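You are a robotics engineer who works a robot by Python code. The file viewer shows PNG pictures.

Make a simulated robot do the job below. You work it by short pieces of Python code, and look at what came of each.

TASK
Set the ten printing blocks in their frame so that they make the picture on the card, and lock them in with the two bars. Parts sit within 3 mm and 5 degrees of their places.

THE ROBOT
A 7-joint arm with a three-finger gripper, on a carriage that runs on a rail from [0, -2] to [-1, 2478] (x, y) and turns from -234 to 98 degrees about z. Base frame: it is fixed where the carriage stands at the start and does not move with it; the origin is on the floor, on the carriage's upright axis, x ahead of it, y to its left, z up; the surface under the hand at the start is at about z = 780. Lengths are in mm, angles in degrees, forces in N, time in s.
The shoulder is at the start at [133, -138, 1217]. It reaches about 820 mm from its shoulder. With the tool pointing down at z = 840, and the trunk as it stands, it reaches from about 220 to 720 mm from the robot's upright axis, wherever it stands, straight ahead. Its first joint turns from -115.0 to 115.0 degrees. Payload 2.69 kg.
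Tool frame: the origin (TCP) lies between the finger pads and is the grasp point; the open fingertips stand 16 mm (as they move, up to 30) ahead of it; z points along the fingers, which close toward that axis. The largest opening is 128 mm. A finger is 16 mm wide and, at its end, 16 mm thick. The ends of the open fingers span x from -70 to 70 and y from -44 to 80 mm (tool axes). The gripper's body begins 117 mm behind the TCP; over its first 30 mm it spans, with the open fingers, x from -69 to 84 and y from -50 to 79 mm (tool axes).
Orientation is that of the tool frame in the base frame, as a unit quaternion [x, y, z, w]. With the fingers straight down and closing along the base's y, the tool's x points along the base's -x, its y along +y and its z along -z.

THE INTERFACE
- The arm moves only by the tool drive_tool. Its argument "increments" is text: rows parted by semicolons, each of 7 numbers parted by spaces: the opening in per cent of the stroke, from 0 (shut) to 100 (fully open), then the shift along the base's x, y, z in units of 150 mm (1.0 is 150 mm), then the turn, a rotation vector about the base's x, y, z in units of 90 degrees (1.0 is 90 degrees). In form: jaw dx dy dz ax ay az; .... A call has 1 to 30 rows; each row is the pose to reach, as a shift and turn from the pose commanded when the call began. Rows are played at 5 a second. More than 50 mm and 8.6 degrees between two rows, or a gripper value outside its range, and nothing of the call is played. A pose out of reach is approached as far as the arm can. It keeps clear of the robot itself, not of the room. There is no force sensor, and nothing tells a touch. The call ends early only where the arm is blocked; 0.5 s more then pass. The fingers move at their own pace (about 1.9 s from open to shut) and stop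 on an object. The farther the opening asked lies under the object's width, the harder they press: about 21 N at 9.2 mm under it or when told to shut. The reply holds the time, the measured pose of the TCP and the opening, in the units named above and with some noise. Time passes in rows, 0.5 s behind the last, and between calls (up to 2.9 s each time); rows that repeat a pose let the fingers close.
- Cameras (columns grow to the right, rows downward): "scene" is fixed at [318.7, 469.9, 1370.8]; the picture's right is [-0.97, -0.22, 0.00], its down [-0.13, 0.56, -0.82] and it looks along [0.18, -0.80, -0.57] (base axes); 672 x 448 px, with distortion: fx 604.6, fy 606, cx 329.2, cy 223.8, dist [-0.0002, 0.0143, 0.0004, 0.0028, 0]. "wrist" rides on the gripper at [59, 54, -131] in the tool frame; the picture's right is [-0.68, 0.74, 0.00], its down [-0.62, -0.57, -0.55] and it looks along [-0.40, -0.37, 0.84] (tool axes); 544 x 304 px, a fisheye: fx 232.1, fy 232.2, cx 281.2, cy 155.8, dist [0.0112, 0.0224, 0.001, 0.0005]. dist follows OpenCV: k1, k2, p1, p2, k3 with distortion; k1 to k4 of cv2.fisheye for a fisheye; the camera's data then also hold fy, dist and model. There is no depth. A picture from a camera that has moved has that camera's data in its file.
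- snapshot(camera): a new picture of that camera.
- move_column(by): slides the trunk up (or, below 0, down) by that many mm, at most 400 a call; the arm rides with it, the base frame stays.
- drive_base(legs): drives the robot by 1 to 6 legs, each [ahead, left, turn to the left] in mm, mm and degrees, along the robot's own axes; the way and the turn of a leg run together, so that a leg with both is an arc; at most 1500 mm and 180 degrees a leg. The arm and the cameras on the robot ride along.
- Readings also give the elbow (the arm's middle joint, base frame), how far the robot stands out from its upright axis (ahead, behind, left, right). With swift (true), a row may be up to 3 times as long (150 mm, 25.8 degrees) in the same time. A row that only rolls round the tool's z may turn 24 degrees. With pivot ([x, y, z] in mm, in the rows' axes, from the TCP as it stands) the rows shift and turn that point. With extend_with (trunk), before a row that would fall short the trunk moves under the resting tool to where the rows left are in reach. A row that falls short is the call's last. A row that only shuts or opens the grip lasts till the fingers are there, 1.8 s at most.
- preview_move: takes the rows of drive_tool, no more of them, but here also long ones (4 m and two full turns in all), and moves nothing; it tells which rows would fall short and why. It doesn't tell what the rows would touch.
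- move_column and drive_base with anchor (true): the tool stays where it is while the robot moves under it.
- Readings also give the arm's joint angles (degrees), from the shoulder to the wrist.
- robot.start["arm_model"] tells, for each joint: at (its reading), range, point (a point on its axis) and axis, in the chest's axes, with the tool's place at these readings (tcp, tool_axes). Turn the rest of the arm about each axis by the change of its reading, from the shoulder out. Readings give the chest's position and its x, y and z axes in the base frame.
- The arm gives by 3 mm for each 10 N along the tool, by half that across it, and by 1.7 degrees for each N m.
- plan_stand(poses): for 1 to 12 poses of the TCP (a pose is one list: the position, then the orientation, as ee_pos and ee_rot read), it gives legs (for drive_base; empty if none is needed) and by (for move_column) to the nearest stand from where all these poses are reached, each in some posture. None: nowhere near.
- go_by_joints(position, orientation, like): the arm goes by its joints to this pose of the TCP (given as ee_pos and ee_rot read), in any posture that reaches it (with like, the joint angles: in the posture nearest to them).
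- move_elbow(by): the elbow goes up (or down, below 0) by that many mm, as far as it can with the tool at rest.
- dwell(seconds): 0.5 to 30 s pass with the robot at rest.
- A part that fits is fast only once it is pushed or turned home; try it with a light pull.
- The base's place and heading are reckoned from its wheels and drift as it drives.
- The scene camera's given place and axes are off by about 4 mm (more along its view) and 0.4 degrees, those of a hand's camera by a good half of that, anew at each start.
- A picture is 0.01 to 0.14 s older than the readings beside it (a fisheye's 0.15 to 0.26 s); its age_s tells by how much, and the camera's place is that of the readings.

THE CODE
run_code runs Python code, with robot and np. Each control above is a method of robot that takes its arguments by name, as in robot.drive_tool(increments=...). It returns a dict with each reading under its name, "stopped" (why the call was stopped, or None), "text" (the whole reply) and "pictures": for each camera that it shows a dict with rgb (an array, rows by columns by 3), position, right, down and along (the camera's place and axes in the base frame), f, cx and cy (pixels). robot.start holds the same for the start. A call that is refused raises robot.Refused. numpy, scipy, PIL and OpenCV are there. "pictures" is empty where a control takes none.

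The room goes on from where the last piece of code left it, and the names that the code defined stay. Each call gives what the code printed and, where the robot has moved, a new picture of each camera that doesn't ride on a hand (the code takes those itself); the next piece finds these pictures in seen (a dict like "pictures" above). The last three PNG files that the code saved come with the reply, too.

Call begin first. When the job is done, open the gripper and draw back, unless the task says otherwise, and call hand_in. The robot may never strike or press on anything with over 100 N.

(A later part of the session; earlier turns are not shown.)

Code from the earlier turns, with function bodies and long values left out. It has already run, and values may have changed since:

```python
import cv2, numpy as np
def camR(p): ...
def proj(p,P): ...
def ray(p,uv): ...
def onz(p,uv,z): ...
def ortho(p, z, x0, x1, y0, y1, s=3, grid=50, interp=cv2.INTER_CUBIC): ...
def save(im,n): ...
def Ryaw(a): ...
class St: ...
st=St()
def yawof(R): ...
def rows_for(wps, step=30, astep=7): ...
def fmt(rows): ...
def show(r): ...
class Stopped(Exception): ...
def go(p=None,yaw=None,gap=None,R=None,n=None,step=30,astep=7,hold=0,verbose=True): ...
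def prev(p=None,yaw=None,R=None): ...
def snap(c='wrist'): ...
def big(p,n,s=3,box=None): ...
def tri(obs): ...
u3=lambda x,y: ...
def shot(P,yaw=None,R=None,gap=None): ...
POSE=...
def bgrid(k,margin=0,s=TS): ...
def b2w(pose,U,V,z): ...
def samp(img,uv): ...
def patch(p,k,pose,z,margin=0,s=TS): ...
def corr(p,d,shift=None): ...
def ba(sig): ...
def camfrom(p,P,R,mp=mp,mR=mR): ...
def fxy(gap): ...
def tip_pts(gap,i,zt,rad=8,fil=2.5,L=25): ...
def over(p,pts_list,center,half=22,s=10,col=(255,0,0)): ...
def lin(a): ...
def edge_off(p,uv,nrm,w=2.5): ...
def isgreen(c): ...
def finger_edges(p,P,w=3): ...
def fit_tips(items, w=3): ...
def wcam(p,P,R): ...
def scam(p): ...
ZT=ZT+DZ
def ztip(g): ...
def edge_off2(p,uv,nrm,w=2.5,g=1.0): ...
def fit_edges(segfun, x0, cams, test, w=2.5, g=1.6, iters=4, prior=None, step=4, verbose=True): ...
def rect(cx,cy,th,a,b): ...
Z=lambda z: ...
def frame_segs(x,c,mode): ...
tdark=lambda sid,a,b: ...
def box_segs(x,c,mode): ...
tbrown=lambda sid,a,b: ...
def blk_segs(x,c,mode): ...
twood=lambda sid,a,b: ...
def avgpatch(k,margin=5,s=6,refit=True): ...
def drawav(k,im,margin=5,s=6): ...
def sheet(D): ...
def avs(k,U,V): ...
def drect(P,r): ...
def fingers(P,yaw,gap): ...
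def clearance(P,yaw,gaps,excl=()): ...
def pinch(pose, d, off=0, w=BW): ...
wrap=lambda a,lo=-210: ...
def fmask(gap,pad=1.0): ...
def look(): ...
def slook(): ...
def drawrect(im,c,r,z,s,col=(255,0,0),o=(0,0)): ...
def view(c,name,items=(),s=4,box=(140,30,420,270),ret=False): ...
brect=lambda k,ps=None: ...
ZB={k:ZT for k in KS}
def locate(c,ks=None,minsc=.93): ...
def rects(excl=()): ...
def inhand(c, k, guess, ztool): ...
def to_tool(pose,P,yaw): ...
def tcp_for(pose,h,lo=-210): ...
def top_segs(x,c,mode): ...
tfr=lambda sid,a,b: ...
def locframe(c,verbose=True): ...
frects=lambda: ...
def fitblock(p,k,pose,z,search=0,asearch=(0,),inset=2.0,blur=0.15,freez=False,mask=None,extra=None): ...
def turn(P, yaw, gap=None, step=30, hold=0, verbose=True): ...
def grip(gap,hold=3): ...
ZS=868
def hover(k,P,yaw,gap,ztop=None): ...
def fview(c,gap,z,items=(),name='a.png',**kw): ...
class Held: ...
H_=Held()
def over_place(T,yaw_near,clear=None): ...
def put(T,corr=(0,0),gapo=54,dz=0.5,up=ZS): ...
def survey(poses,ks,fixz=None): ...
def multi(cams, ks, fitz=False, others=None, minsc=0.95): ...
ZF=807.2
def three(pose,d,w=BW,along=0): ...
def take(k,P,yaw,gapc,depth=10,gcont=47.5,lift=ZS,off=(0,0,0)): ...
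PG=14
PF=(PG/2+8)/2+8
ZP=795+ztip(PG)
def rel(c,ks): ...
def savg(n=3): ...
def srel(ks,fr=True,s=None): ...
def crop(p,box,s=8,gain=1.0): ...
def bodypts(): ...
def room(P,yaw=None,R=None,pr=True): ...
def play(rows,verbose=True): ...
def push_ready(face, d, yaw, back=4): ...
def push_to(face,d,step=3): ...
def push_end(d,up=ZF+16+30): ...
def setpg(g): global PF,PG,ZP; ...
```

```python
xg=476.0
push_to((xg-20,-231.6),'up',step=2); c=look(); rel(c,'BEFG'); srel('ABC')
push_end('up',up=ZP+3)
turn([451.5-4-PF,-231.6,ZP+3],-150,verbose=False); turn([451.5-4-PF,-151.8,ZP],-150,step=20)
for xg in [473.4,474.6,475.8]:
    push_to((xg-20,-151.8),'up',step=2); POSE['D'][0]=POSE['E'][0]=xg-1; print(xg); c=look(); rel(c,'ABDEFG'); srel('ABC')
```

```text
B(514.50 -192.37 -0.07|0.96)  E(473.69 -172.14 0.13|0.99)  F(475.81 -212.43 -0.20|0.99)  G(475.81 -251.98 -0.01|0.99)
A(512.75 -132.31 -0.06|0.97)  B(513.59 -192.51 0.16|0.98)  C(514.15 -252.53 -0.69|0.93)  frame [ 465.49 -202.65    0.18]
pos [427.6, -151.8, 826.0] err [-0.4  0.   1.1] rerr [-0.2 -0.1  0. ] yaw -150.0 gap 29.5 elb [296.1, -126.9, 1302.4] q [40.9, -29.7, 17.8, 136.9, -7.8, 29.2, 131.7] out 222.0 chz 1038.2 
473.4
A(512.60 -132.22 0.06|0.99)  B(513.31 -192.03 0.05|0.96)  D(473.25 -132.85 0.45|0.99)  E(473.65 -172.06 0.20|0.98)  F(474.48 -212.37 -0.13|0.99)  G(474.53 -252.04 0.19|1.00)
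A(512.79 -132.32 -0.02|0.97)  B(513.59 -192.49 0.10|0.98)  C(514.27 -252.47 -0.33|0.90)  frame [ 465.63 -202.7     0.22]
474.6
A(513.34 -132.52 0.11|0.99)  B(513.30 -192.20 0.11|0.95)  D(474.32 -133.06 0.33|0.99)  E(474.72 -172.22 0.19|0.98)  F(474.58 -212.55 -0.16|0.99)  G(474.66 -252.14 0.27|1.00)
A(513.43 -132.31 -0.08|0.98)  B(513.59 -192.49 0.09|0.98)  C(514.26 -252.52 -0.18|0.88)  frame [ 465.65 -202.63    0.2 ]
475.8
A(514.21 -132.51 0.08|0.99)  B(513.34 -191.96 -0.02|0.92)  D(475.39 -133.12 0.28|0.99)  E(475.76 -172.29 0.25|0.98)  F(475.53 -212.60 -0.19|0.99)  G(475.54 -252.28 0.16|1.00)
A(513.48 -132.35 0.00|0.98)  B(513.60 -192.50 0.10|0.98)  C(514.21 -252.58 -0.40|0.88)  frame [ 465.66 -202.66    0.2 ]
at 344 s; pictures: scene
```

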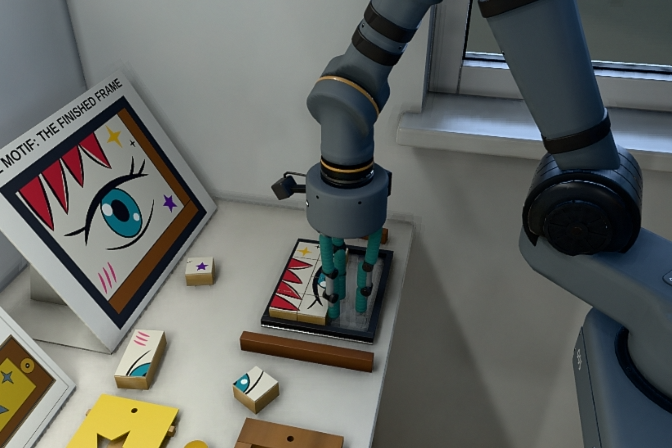

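```python
push_end('up')
for k,v in {'A':(513.6,-131.9),'B':(513.6,-191.9),'C':(514.0,-251.7),'D':(474.0,-132.5),'E':(474.4,-171.7),'F':(474.3,-212.0),'G':(474.3,-251.6)}.items(): POSE[k]=np.array([*v,0.])
P,yaw,g=three(POSE['H'],'D'); print(P,yaw,g,clearance(P,yaw,(55,69),('H',))); room([*P,823],yaw)
turn([560,-80,ZS],-100,gap=69,verbose=False)
c,ps,sc=hover('H',P,yaw,69); d=locate(c); srel('ABCDEFG')
fview(c,69,ZT,[(brect(k),ZT) for k in 'H'],s=3)
```

```text
[661.13966152  -4.01789428] -80.83826820436013 58.66666666666667 (np.float64(7.9), 'card')
room: wall 332 sill 372 card 72
pos [661.3, -3.7, 840.5] err [0.2 0.3 0.2] rerr [ 0.   0.  -0.2] yaw -81.1 gap 68.8 elb [444.3, -27.1, 1205.1] q [18.8, -24.4, 47.5, 72.3, -19.5, 70.9, 67.2] out 218.0 chz 1038.2 
seen H [ 669.82   -3.63 -170.54] 0.972 diff [-0.53 -1.1   0.3 ]
H(-0.5 -1.1 0.3|0.97)
A(513.47 -132.35 -0.06|0.98)  B(513.58 -192.50 0.11|0.98)  C(514.15 -252.56 -0.70|0.93)  D(474.28 -132.88 0.15|0.99)  E(474.65 -172.28 0.62|0.98)  F(474.60 -212.43 -0.35|0.98)  G(474.58 -252.35 -0.26|0.98)  frame [ 465.68 -202.57    0.14]
at 351 s; pictures: scene, a.png
```

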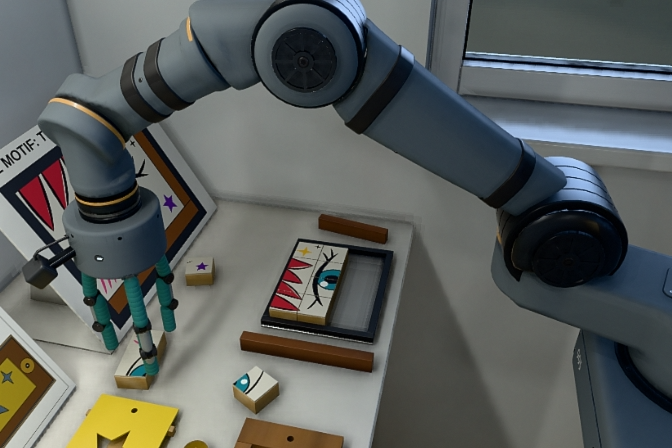

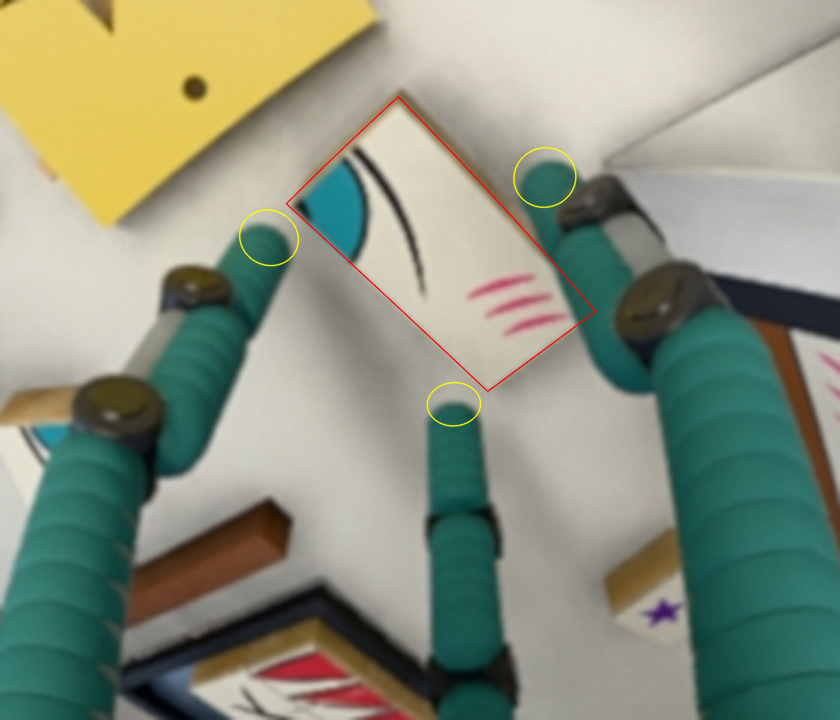

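```python
def put(T,corr=(0,0),gapo=54,dz=0.5,up=ZS,zt=None,shift=(0,0)):
    zt=ZF if zt is None else zt
    P,yaw=tcp_for(T,H_.h); yaw=st.yaw+((yaw-st.yaw+180)%360-180); P=P+np.array(corr); k=H_.k
    z=zt+dz-H_.z
    turn([*P,st.p[2]],yaw,verbose=False); turn([*P,z+4],yaw,step=5,verbose=False); turn([*P,z],yaw,step=2,hold=1)
    c=look(); h1,sc,_=inhand(c,k,H_.h,H_.z); print('down, change in hand',(h1-H_.h).round(2),round(sc,3))
    grip(gapo); c=look(); h2,sc,_=inhand(c,k,h1,H_.z); print('let go, change',(h2-h1).round(2),round(sc,3))
    P=P+np.array(shift)
    if np.any(shift): turn([*P,z],yaw,verbose=False)
    turn([*P,z+14],yaw,step=5,verbose=False); turn([*P,up],yaw,step=15)
    POSE[k]=np.array(T,float); ZB[k]=zt
    c=look(); ps,_,sc=fitblock(c,k,T,zt); print('stands at',ps.round(2),round(sc,3)); POSE[k]=ps; return c
c=take('H',P,yaw,51,depth=10,gcont=58,off=(.5,1.0,0))
T=np.array([632,-65,-90.]); P,yaw=tcp_for(T,H_.h); print(P,yaw,clearance(P,yaw,(55,69),('H',)))
turn([*P,ZS],yaw)
c=put(T,gapo=66,dz=0.2,zt=ZT)
P,yaw,g=pinch(POSE['H'],'D',0,79.7); print(P,yaw,g,ztip(g),clearance(P,yaw,(92,104),('H',)))
c,ps,sc=hover('H',P,yaw,104); d=locate(c)
fview(c,104,ZT,[(brect(k),ZT) for k in 'H'],s=3,box=(100,10,460,290))
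```

```text
pos [661.6, -4.9, 823.4] err [1.  0.1 0.5] rerr [ 0.   0.  -0.2] yaw -81.1 gap 68.3 elb [444.9, -26.1, 1198.6] q [19.2, -24.9, 49.0, 73.7, -18.3, 67.3, 68.4] out 219.0 chz 1038.2 
H(-0.5 -1.2 0.3|0.96)
pos [661.6, -5.0, 823.5] err [1.  0.  0.6] rerr [ 0.1 -0.1 -0.2] yaw -81.1 gap 57.3 elb [444.9, -26.1, 1198.6] q [19.3, -25.0, 49.0, 73.8, -18.2, 67.1, 68.4] out 218.0 chz 1038.2 
gripped [  0.04   9.1  -89.63] 0.958 z -19.8
pos [660.5, -3.2, 867.6] err [-0.1  1.8 -0.4] rerr [ 0.   0.  -0.2] yaw -81.1 gap 57.3 elb [434.1, -27.6, 1218.2] q [17.7, -23.0, 44.9, 70.6, -21.3, 76.2, 65.0] out 219.0 chz 1038.2 
lifted [  0.04   9.1  -89.63] 0.958
[631.90123884 -74.09884471] -0.37270043560187105 (np.float64(38.1), 'LB')
pos [632.1, -74.3, 868.3] err [ 0.2 -0.2  0.3] rerr [ 0.2 -0.   0. ] yaw -0.3 gap 57.3 elb [410.4, -79.2, 1228.0] q [31.6, -32.2, 41.4, 77.4, -19.6, 71.9, -19.1] out 219.0 chz 1037.9 
pos [630.4, -73.9, 825.0] err [-1.5  0.2  1.9] rerr [ 0.3 -0.1 -0.1] yaw -0.5 gap 57.3 elb [420.6, -78.7, 1214.6] q [32.5, -33.6, 45.8, 80.4, -16.7, 62.9, -15.7] out 219.0 chz 1037.9 
down, change in hand [ 0.04 -0.1  -0.19] 0.743
pos [630.4, -74.2, 825.1] err [-1.5 -0.1  2. ] rerr [-0.1 -0.2 -0.1] yaw -0.5 gap 65.7 elb [420.5, -78.9, 1217.1] q [32.4, -33.7, 45.6, 80.7, -17.2, 62.6, -15.0] out 218.0 chz 1037.9 
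let go, change [-0.04  0.24  0.15] 0.792
pos [632.4, -73.6, 870.3] err [0.5 0.5 2.3] rerr [-0.1 -0.3 -0.1] yaw -0.5 gap 65.7 elb [410.8, -76.6, 1231.9] q [30.8, -31.6, 41.1, 77.8, -20.1, 71.6, -18.5] out 218.0 chz 1037.9 
stands at [631.37 -64.58 -90.04] 0.923
[631.39143751 -36.95808591] -0.03873367384672122 94.50484152289437 25.62654550393323 (np.float64(15.6), 'LB')
pos [631.2, -36.7, 835.9] err [-0.2  0.3  1.2] rerr [-0.1 -0.1 -0.2] yaw -0.2 gap 103.7 elb [420.2, -57.3, 1220.4] q [29.0, -34.1, 43.8, 81.1, -17.6, 64.3, -12.1] out 219.0 chz 1037.9 
seen H [631.27 -64.64 -90.14] 0.921 diff [-0.1  -0.06 -0.1 ]
A(-0.1 -0.1 0.0|0.99) B(-0.7 0.5 0.5|0.98) D(-0.3 0.3 0.3|0.98) E(-0.5 0.1 -0.1|0.99) F(-0.6 0.7 0.1|0.98) J(-2.0 0.3 -0.0|0.96)
hand is off by [1.19 1.19 1.31] rms 0.21
at 370 s; pictures: scene, h.png, a.png
```

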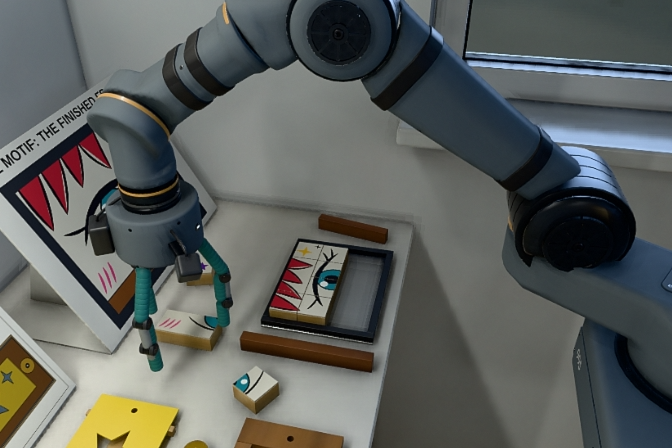

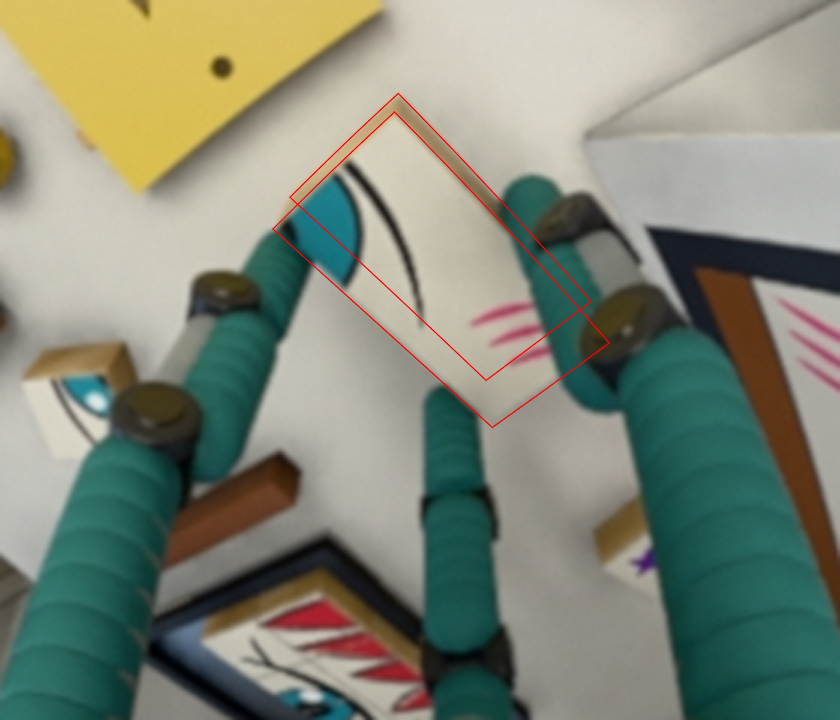

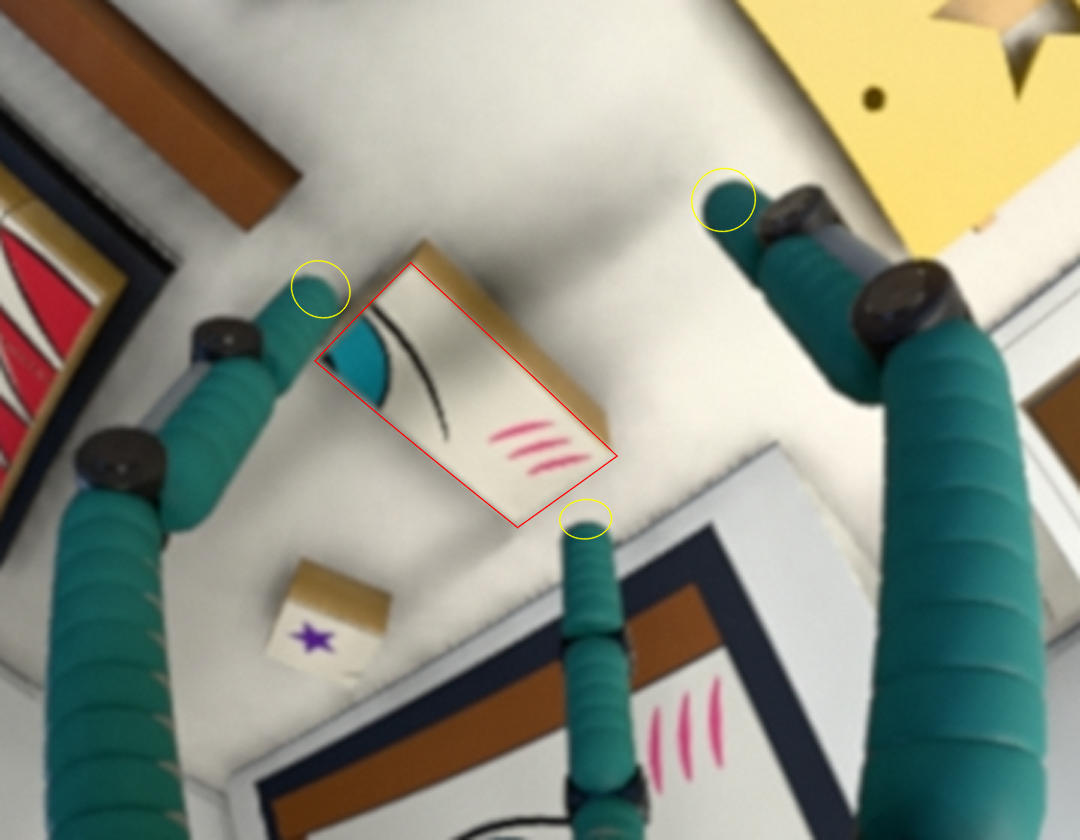

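```python
POSE['H']=np.array([632.7,-64.2,-90.1]); P,yaw,g=pinch(POSE['H'],'D',0,79.7)
c=take('H',P,yaw,87,depth=10,gcont=94,off=(1.1,1.1,1.2))
T=np.array([432.0,-154.0,0])
c,x=over_place(T,90); print(clearance(st.p,st.yaw,(92,101),('H',)))
```

```text
pos [631.0, -37.4, 818.8] err [-0.6  0.3  1.1] rerr [-0.1 -0.1 -0. ] yaw -0.1 gap 103.7 elb [426.0, -56.6, 1212.7] q [29.4, -34.5, 45.7, 82.0, -16.6, 60.9, -11.0] out 219.0 chz 1037.9 
A(0.3 -0.5 0.1|0.99) B(-0.2 -0.0 0.6|0.98) D(-0.0 -0.3 0.4|0.98) E(-0.0 -0.5 -0.1|0.99) F(-0.1 0.1 0.2|0.98) J(-1.3 0.0 0.1|0.96)
hand is off by [0.56 1.4  0.92] rms 0.18
pos [631.1, -37.7, 819.1] err [-0.5 -0.   1.4] rerr [-0.1 -0.1 -0. ] yaw -0.1 gap 92.8 elb [426.0, -56.6, 1212.7] q [29.4, -34.5, 45.6, 82.1, -16.6, 61.0, -11.1] out 218.0 chz 1037.9 
gripped [  0.29 -27.19 -90.09] 0.887 z -15.45
pos [632.2, -37.7, 867.4] err [ 0.6 -0.  -0.6] rerr [-0.1 -0.1 -0. ] yaw -0.1 gap 92.8 elb [412.3, -59.7, 1227.0] q [30.6, -36.0, 41.4, 77.5, -20.0, 71.6, -14.2] out 219.0 chz 1038.2 
lifted [  0.29 -27.19 -90.09] 0.891
pos [405.5, -154.2, 848.4] err [ 0.7  0.1 -0.7] rerr [-0.2 -0.3 -0.1] yaw 90.0 gap 92.8 elb [246.8, -145.6, 1303.8] q [63.3, -60.3, 16.5, 129.7, -10.3, 38.9, -102.8] out 238.0 chz 1038.2 
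in hand [  0.24 -27.17 -90.15] 0.965
n 151 mad 0.07 {('ot', 0): 10, ('ot', 1): 18, ('ot', 3): 66, ('it', 2): 54}
frame seen at [ 464.4  -201.33    0.07] diff [-0.9  -0.23  0.07]
A(-0.9 -0.8 -0.1|0.98) C(-1.0 -0.6 0.2|0.98) G(-0.7 -0.6 0.4|0.99)
hand is off by [0.56 0.68 0.35] rms 0.06
(np.float64(12.2), 'F')
at 387 s; pictures: scene, h.png, a.png
```

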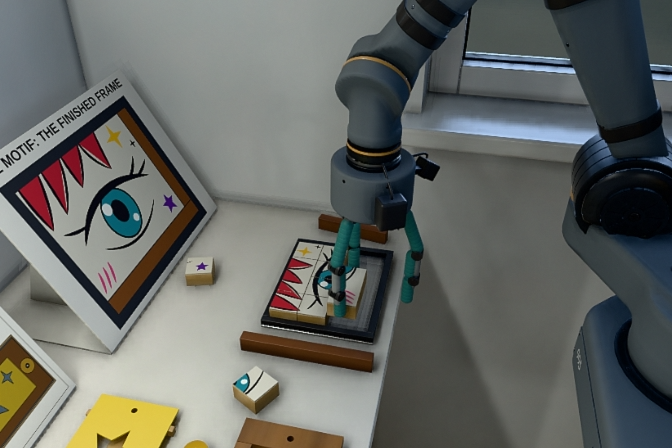

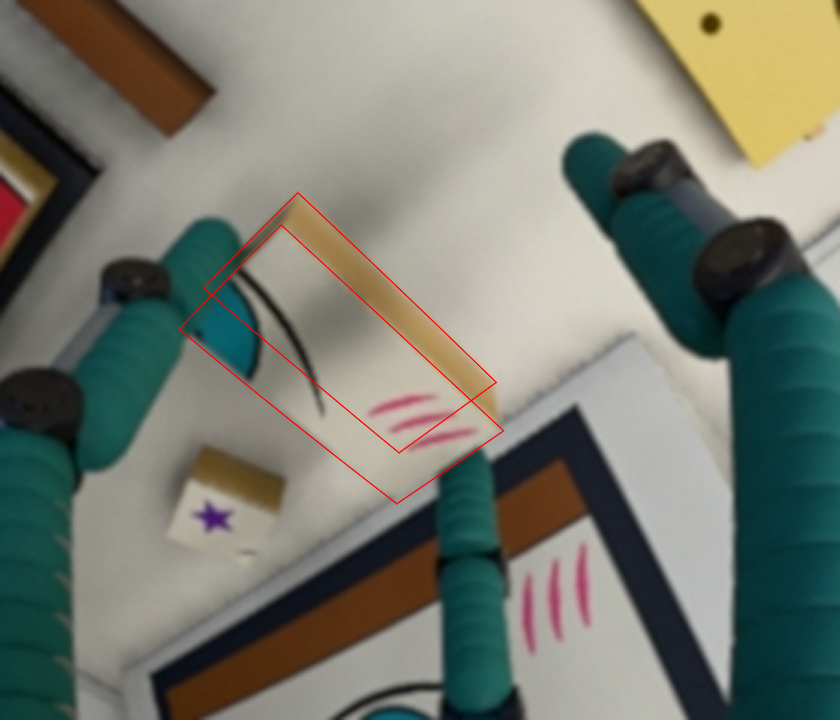

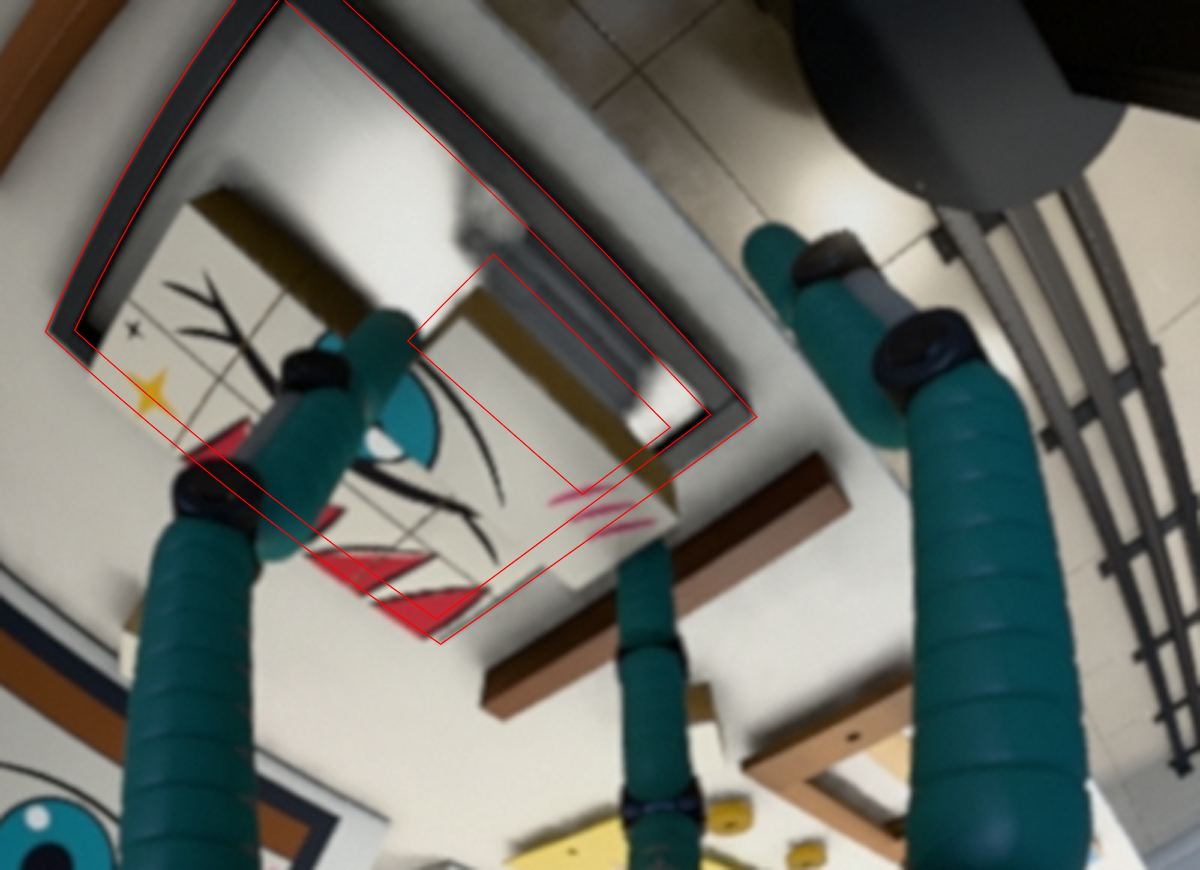

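```python
c=put(T,(-.7,-.6),gapo=101,dz=0); locate(c)
P,yaw,g=pinch(POSE['I'],'D'); print(P,yaw,g,clearance(P,yaw,(46,57),('I',)))
turn([450,-80,ZS],70,gap=57,verbose=False)
c,ps,sc=hover('I',P,yaw,57); d=locate(c); srel('DEFGH')
fview(c,57,ZT,[(brect(k),ZT) for k in 'I'],s=3)
```

```text
pos [405.2, -155.7, 822.8] err [ 1.1 -0.8  0.2] rerr [ 0.  -0.2 -0.2] yaw 90.0 gap 92.8 elb [262.0, -148.0, 1292.2] q [63.9, -60.8, 21.1, 131.4, -8.3, 31.6, -101.0] out 240.0 chz 1038.3 
down, change in hand [ 0.01 -0.01  0.04] 0.966
pos [405.2, -155.8, 822.8] err [ 1.1 -0.9  0.2] rerr [-0.2 -0.2 -0.2] yaw 90.0 gap 100.7 elb [262.0, -148.0, 1292.2] q [63.8, -60.8, 21.0, 131.5, -8.4, 31.6, -100.9] out 240.0 chz 1038.2 
let go, change [ 0.04 -0.01 -0.1 ] 0.966
pos [404.2, -154.7, 868.1] err [0.1 0.2 0.1] rerr [-0.2 -0.3 -0.2] yaw 90.0 gap 100.7 elb [231.6, -145.8, 1310.6] q [62.5, -59.3, 13.0, 128.7, -11.7, 44.2, -104.6] out 239.0 chz 1038.2 
stands at [ 431.67 -155.69   -0.03] 0.985
A(-0.6 -1.4 -0.1|0.97) C(-0.8 -0.9 0.1|0.98) D(-0.3 -1.2 0.6|0.98) E(-0.4 -1.2 -0.1|1.00) G(-0.4 -1.0 0.3|0.99) H(0.0 0.0 0.0|0.98)
hand is off by [0.14 1.02 0.47] rms 0.32
[496.69119084  19.88189555] 61.375501646377714 48.663230149238075 (np.float64(11.6), 'wood')
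pos [496.2, 18.6, 841.4] err [-0.5 -1.3  0.4] rerr [0.1 0.1 0.1] yaw 61.4 gap 57.2 elb [330.9, -44.1, 1276.9] q [41.1, -61.9, 27.4, 112.3, -12.0, 46.8, -53.0] out 219.0 chz 1038.5 
seen I [510.04  11.66 -28.38] 0.989 diff [-0.85 -0.48  0.25]
A(-0.4 0.2 0.1|0.99) B(-0.5 0.6 0.5|0.99) D(-0.3 0.4 0.5|1.00) E(-0.2 0.4 0.2|0.99) F(-0.2 0.8 0.2|0.99) I(-0.8 -0.5 0.2|0.99)
hand is off by [0.01 0.34 0.86] rms 0.12
D(474.28 -132.87 0.08|0.99)  E(474.64 -172.28 0.61|0.98)  F(474.16 -211.21 -2.91|0.77)  G(475.12 -253.14 -1.50|0.48)  H(432.09 -155.07 -0.22|0.96)  frame [ 466.09 -202.69    0.03]
at 399 s; pictures: scene, a.png
```

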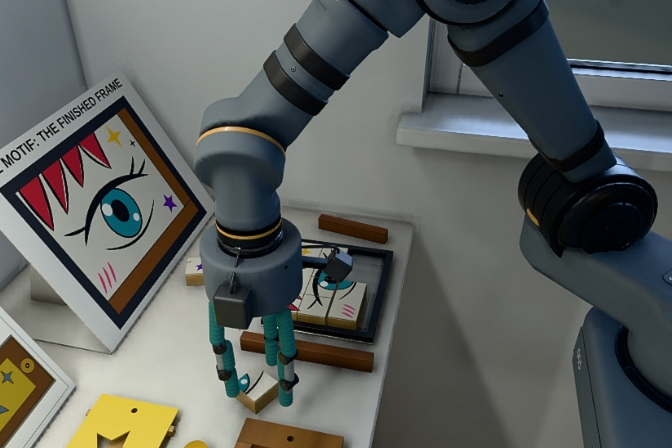

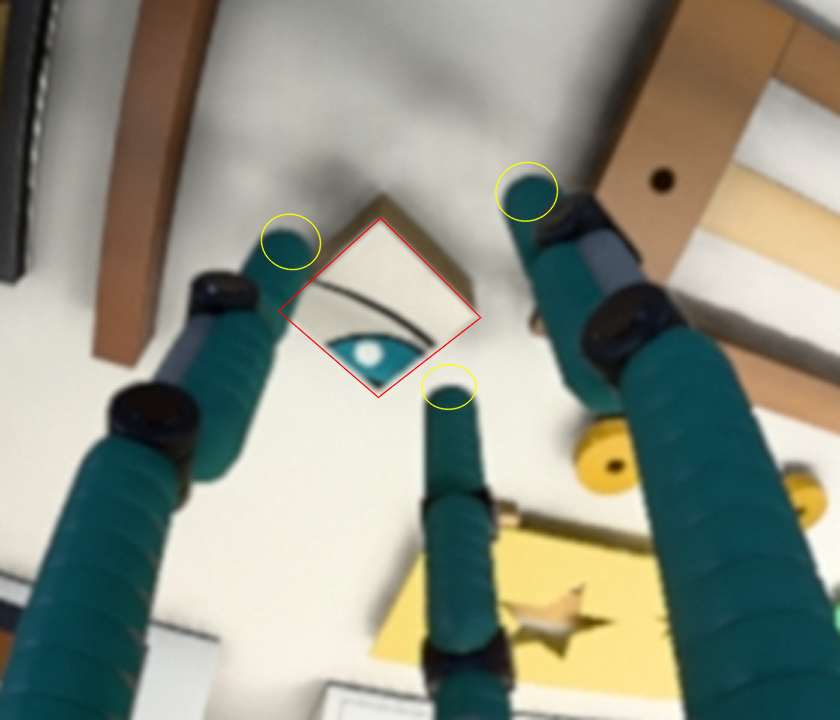

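```python
POSE['H']=np.array([432.0,-154.5,-.1])
c=take('I',P,yaw,41,depth=10,off=(.3,.3,.8))
T=np.array([432.2,-236.5,0])
c,x=over_place(T,90); print(clearance(st.p,st.yaw,(46,54),('I',)))
```

```text
pos [496.7, 19.6, 823.7] err [0.3 0.  1.4] rerr [0.1 0.1 0.1] yaw 61.4 gap 57.2 elb [337.1, -43.5, 1270.3] q [41.5, -62.4, 30.2, 113.2, -10.8, 42.6, -51.8] out 219.0 chz 1038.5 
A(-0.7 0.1 0.1|0.99) B(-0.8 0.4 0.4|0.99) D(-0.4 0.3 0.4|1.00) E(-0.4 0.2 0.3|0.99) I(-1.0 -0.5 0.2|0.99)
hand is off by [0.29 0.41 0.69] rms 0.12
pos [496.8, 19.5, 823.8] err [ 0.4 -0.1  1.5] rerr [0.1 0.1 0.1] yaw 61.4 gap 46.7 elb [337.1, -43.5, 1270.3] q [41.5, -62.4, 30.1, 113.2, -10.8, 42.6, -51.8] out 219.0 chz 1038.5 
gripped [ -0.22 -15.7  -89.9 ] 0.988 z -19.89
pos [496.0, 19.4, 868.7] err [-0.4 -0.2  0.7] rerr [0.1 0.1 0.1] yaw 61.4 gap 46.7 elb [316.2, -48.5, 1289.3] q [39.9, -60.4, 23.6, 111.0, -13.8, 53.0, -55.1] out 218.0 chz 1038.5 
lifted [ -0.23 -15.7  -89.84] 0.987
pos [415.4, -236.7, 855.5] err [-1.1 -0.5  1.9] rerr [ 0.1  0.2 -0.2] yaw 89.7 gap 46.5 elb [249.6, -183.4, 1295.5] q [67.9, -50.6, 21.3, 119.4, -11.9, 45.9, -119.0] out 321.0 chz 1038.5 
in hand [ -0.16 -15.63 -89.95] 0.99
n 35 mad 0.24 {('ot', 0): 15, ('it', 2): 17}
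frame seen at [ 465.92 -201.1    -0.45] diff [ 0.62 -0.   -0.45]
B(-1.0 -1.0 0.2|0.96)
(np.float64(3.5), 'H')
at 413 s; pictures: scene, h.png, a.png
```

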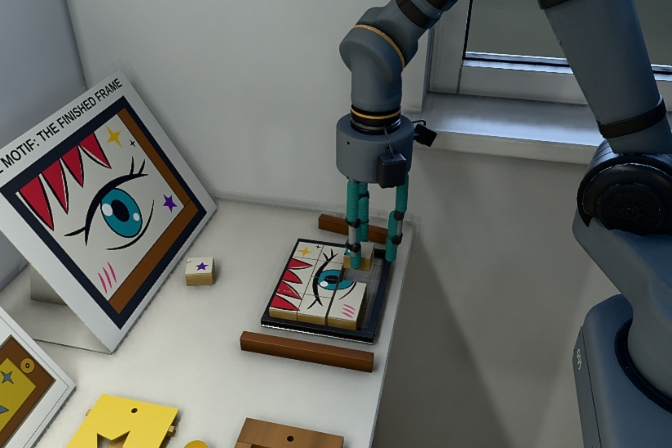

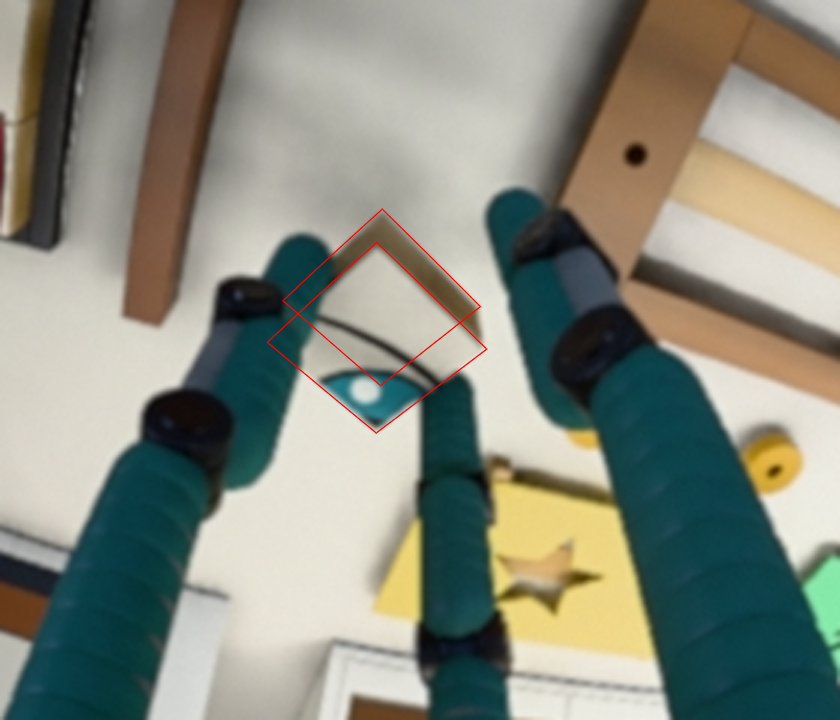

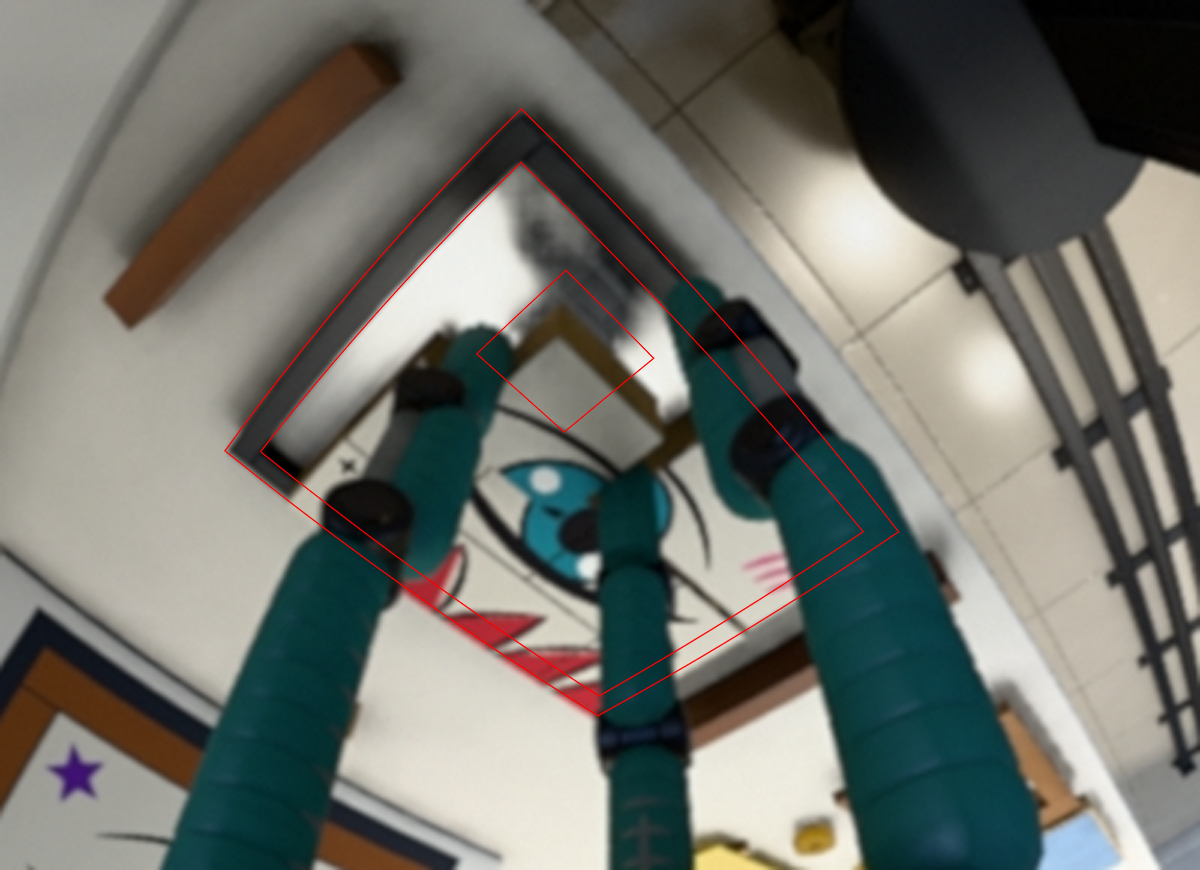

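```python
T=np.array([431.6,-236.8,0])
c=put(T,(-.3,-.3),dz=-.5); locate(c)
setpg(14)
turn([430,-220,ZS],-60,gap=PG,verbose=False); o=srel('HI')
POSE['I']=np.array([o['I'][0]-.2,o['I'][1]+.6,0])
push_ready((430.8,POSE['I'][1]-20),'left',-60)
for yi,yh in [(-216,-154.5),(-212.5,-153),(-211.3,-152.3),(-210.2,-152.3)]:
    push_to((430.8,yi-20),'left',step=3); POSE['I'][1]=yi-1;POSE['H'][1]=yh; print(yi,end=' '); srel('HI')
```

```text
pos [415.4, -236.6, 827.9] err [-0.3  0.3  1.3] rerr [ 0.1  0.2 -0.3] yaw 89.7 gap 46.7 elb [264.5, -191.3, 1284.8] q [68.3, -51.0, 25.5, 121.1, -10.0, 39.1, -117.1] out 322.0 chz 1038.5 
down, change in hand [0. 0. 0.] 0.99
pos [415.4, -236.6, 827.8] err [-0.3  0.3  1.2] rerr [ 0.1  0.2 -0.3] yaw 89.7 gap 53.7 elb [265.4, -191.1, 1278.3] q [68.3, -51.0, 25.5, 121.1, -10.0, 39.0, -117.1] out 322.0 chz 1038.5 
let go, change [-0.08 -0.01  0.02] 0.99
pos [415.1, -238.1, 867.6] err [-0.6 -1.2 -0.4] rerr [-0.1 -0.1 -0.1] yaw 89.8 gap 53.7 elb [244.0, -183.8, 1300.3] q [67.3, -49.7, 19.2, 118.8, -12.7, 48.9, -120.3] out 322.0 chz 1038.5 
stands at [ 431.83 -237.45   -0.03] 0.989
B(-0.5 -0.1 0.1|0.97) F(-0.0 -0.1 0.3|0.99) I(0.0 -0.0 -0.0|0.99)
hand is off by [-0.3  -0.25  0.79] rms 0.07
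H(432.12 -155.03 -0.13|0.96)  I(431.81 -237.98 -0.31|0.86)  frame [ 465.54 -202.67    0.18]
finger room (np.float64(2.5), 'G')
room: wall 60 sill 26 card 280
pos [431.7, -277.6, 823.7] err [ 0.9 -0.7  0.5] rerr [-0.1 -0.2 -0.2] yaw -60.2 gap 13.6 elb [290.9, -204.8, 1279.6] q [56.3, -28.8, 26.7, 119.4, -10.3, 39.3, 22.7] out 347.0 chz 1036.7 
-216 H(432.12 -155.03 -0.13|0.96)  I(432.17 -218.03 0.06|0.97)  frame [ 465.5  -202.71    0.17]
-212.5 H(432.27 -153.28 -0.14|0.96)  I(432.32 -213.80 -0.09|0.97)  frame [ 465.51 -202.66    0.16]
-211.3 H(432.24 -152.87 -0.09|0.96)  I(432.18 -213.40 -0.11|0.97)  frame [ 465.51 -202.65    0.16]
-210.2 H(432.26 -152.61 0.03|0.96)  I(432.19 -212.99 -0.24|0.97)  frame [ 465.52 -202.65    0.16]
at 431 s; pictures: scene
```

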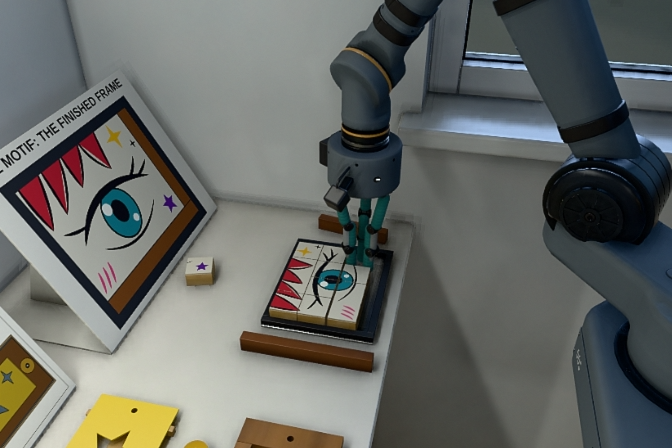

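```python
push_end('left')
POSE['H']=np.array([432.1,-152.0,0]);POSE['I']=np.array([432.1,-212.2,0])
push_ready((412.1,-212.2),'up',-150)
for xg in [434.0,435.5]:
    push_to((xg-20,-212.2),'up',step=2); POSE['I'][0]=xg-.5; print(xg); c=look(); rel(c,'EFGHI')
push_end('up',up=ZP+1)
turn([412.1-4-PF,-212.2,ZP+1],-150,verbose=False); turn([412.1-4-PF,-152,ZP],-150,step=20)
for xg in [434.0,435.5]:
    push_to((xg-20,-152),'up',step=2); POSE['H'][0]=xg-.5; print(xg); c=look(); rel(c,'DEFHI')
push_end('up')
c=look(); view(c,'a.png',frects(),box=(80,0,480,290),s=3)
```

```text
finger room (np.float64(4.0), 'I')
room: wall 143 sill 84 card 272
pos [392.8, -213.0, 824.8] err [ 0.2 -0.8  1.6] rerr [0.2 0.1 0.1] yaw -149.9 gap 13.6 elb [279.0, -156.4, 1303.7] q [41.8, -14.6, 16.3, 139.7, -6.4, 27.8, 115.0] out 284.0 chz 1037.2 
434.0
E(474.63 -171.52 0.25|0.99)  F(474.47 -211.77 -0.13|0.99)  G(474.39 -251.18 -0.24|0.98)  H(432.44 -151.90 0.02|0.96)  I(433.62 -212.20 0.07|0.98)
435.5
E(475.01 -171.85 0.28|0.99)  F(474.69 -212.34 -0.55|0.97)  G(474.44 -251.27 -0.05|0.90)  H(432.87 -152.25 0.09|0.96)  I(435.08 -212.46 0.05|0.98)
pos [392.5, -151.7, 824.6] err [-0.1  0.3  1.4] rerr [ 0.1 -0.1  0.1] yaw -149.9 gap 13.6 elb [280.4, -116.2, 1307.7] q [33.6, -15.1, 12.6, 146.9, -5.6, 23.6, 125.0] out 223.0 chz 1037.2 
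434.0
D(473.99 -133.14 0.30|0.99)  E(474.37 -172.20 0.40|0.98)  F(474.12 -212.40 -0.19|0.99)  H(434.08 -152.70 0.39|0.95)  I(434.49 -212.75 0.11|0.99)
435.5
D(474.65 -132.70 0.28|0.99)  E(474.62 -171.47 0.88|0.97)  F(474.84 -212.04 -0.17|0.98)  H(435.50 -152.43 0.29|0.95)  I(435.20 -212.56 0.18|0.99)
at 448 s; pictures: scene, a.png
```

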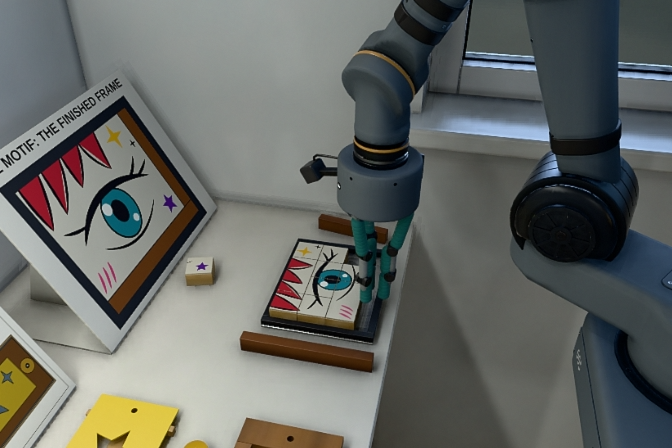

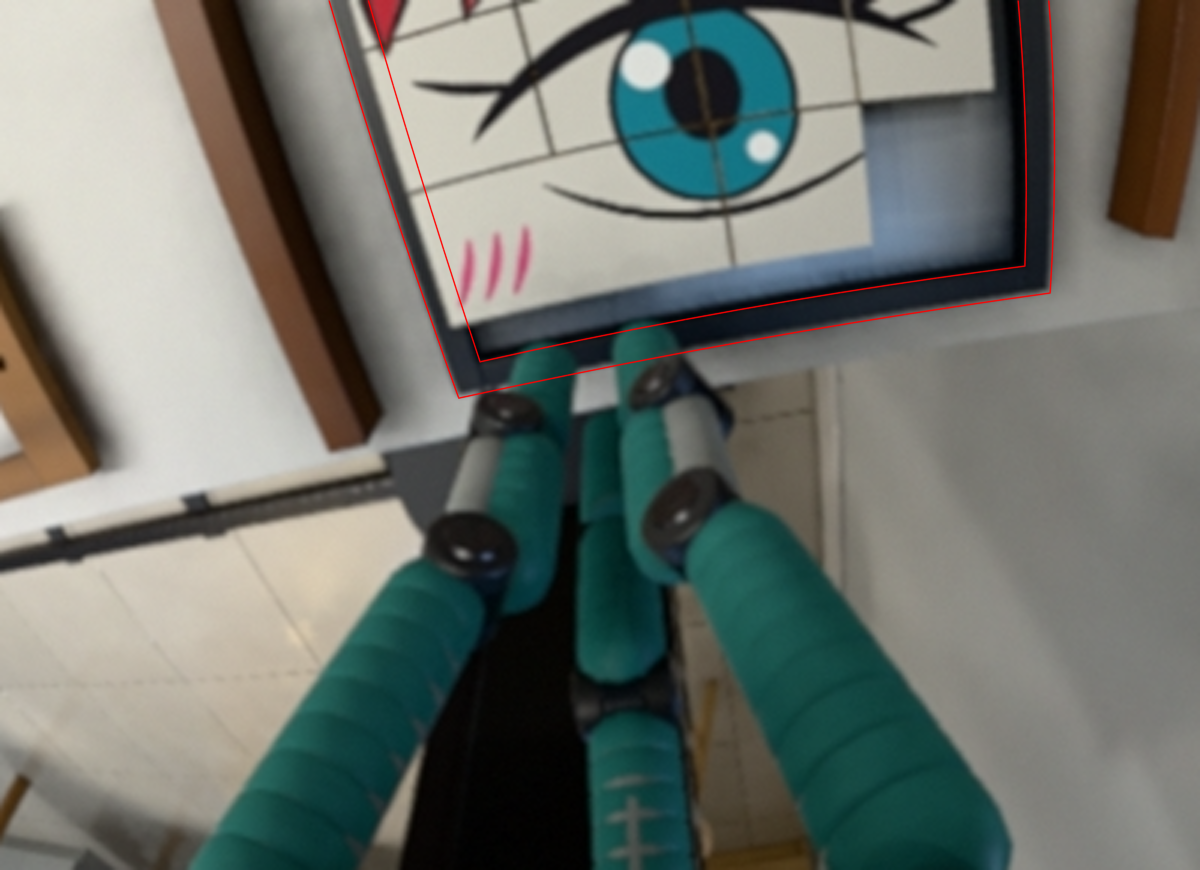

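```python
POSE['H']=np.array([434.6,-152.0,0]);POSE['I']=np.array([434.5,-212.1,0])
turn([440,-220,ZS],-150,gap=128)
CH=[]
for P_,y in [([430,-274,850],-150),([430,-254,850],-150),([450,-240,850],-90),([470,-220,850],0),([454,-240,850],0),([449,-150,850],90),([468,-190,850],90)]:
    turn(P_,y,verbose=False); c=look(); c['off']=locate(c,list('ABCDEFGHI')); print(c['position'].round(1)); CH.append(c)
def fix(c):
    q=dict(c); q['position']=c['position']+(c['off'] if c['off'] is not None else 0); return q
CHf=[fix(c) for c in CH]
save(np.hstack([ortho(CHf[i],z,385,545,-310,-255,6,grid=10) for i,z in [(0,791.4),(0,807.2),(1,791.4),(1,807.2)]]),'a.png')
save(np.vstack([ortho(CHf[i],z,380,430,-310,-95,6,grid=10) for i,z in [(4,791.4),(5,791.4),(3,807.2),(6,807.2)]]),'b.png')
```

```text
pos [441.1, -220.0, 867.4] err [ 1.1  0.  -0.6] rerr [ 0.   0.  -0.2] yaw -150.2 gap 100.7 elb [279.3, -146.2, 1304.8] q [39.2, -14.1, 15.4, 124.8, -12.1, 46.3, 112.9] out 291.0 chz 1037.0 
A(0.3 -1.8 0.4|0.99) B(-0.4 -1.1 0.4|0.98) C(0.0 -0.7 0.0|0.93) D(0.2 -1.4 0.4|0.98) E(0.2 -1.5 0.3|1.00) F(0.2 -1.2 0.1|1.00) G(0.5 -1.1 0.4|1.00) I(0.4 -1.7 0.1|0.99)
hand is off by [-0.03  0.69  1.05] rms 0.24
[ 507.9 -292.2  982.8]
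A(0.3 -1.4 0.2|0.99) B(-0.2 -0.9 0.3|0.97) D(0.4 -0.9 -0.9|0.98) E(0.4 -1.2 0.4|0.99) F(0.4 -1.0 -0.0|1.00) G(0.6 -0.9 0.4|1.00) I(0.5 -1.5 0.1|0.99)
hand is off by [-0.29  0.84  0.56] rms 0.22
[ 507.9 -272.2  982.8]
B(-0.0 -0.1 -0.2|0.96) E(-0.1 -0.3 0.3|0.99) F(-0.2 -0.2 -0.2|1.00) G(-0.1 -0.1 0.1|1.00) H(0.0 -0.5 0.2|0.97) I(-0.3 -0.5 -0.1|0.99)
hand is off by [0.16 0.27 0.32] rms 0.16
[ 504.7 -181.3  982.7]
B(-1.5 -0.3 0.0|0.99) C(-1.5 -0.4 0.2|0.99) E(-0.9 -0.4 0.0|0.99) F(-1.1 -0.3 0.0|1.00) G(-1.1 -0.4 0.2|1.00) I(-1.2 -0.7 -0.0|0.99)
hand is off by [1.02 0.55 0.38] rms 0.17
[ 411.8 -164.7  982.7]
B(-1.0 -0.9 -0.0|0.99) C(-0.9 -1.0 0.2|0.99) F(-0.6 -0.9 -0.0|1.00) G(-0.5 -1.0 0.1|1.00) H(-0.3 -1.3 0.3|0.96) I(-0.6 -1.3 -0.1|0.99)
hand is off by [0.3  1.17 0.67] rms 0.16
[ 395.3 -185.   982.6]
A(-0.5 -0.7 0.1|0.99) C(-0.4 -0.2 0.3|0.99) D(-0.2 -0.5 0.4|0.99) E(-0.1 -0.4 0.2|0.99) F(-0.2 -0.3 -0.2|1.00) G(-0.0 -0.2 0.4|0.99) H(-0.0 -0.8 0.4|0.97) I(-0.2 -0.7 0.2|0.99)
hand is off by [-0.13  0.4   0.7 ] rms 0.14
[ 394.  -208.5  982.7]
A(-0.2 -0.0 0.4|0.98) B(-0.5 0.5 0.4|0.98) D(-0.1 0.2 0.2|0.99) E(-0.0 0.3 0.5|1.00) F(-0.0 0.5 0.1|1.00) G(0.3 0.5 0.6|1.00) H(-0.0 -0.1 0.4|0.98) I(-0.0 0.0 0.2|0.99)
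hand is off by [-0.17 -0.48  0.62] rms 0.19
[ 412.8 -248.3  982.7]
at 464 s; pictures: scene, a.png, b.png
```

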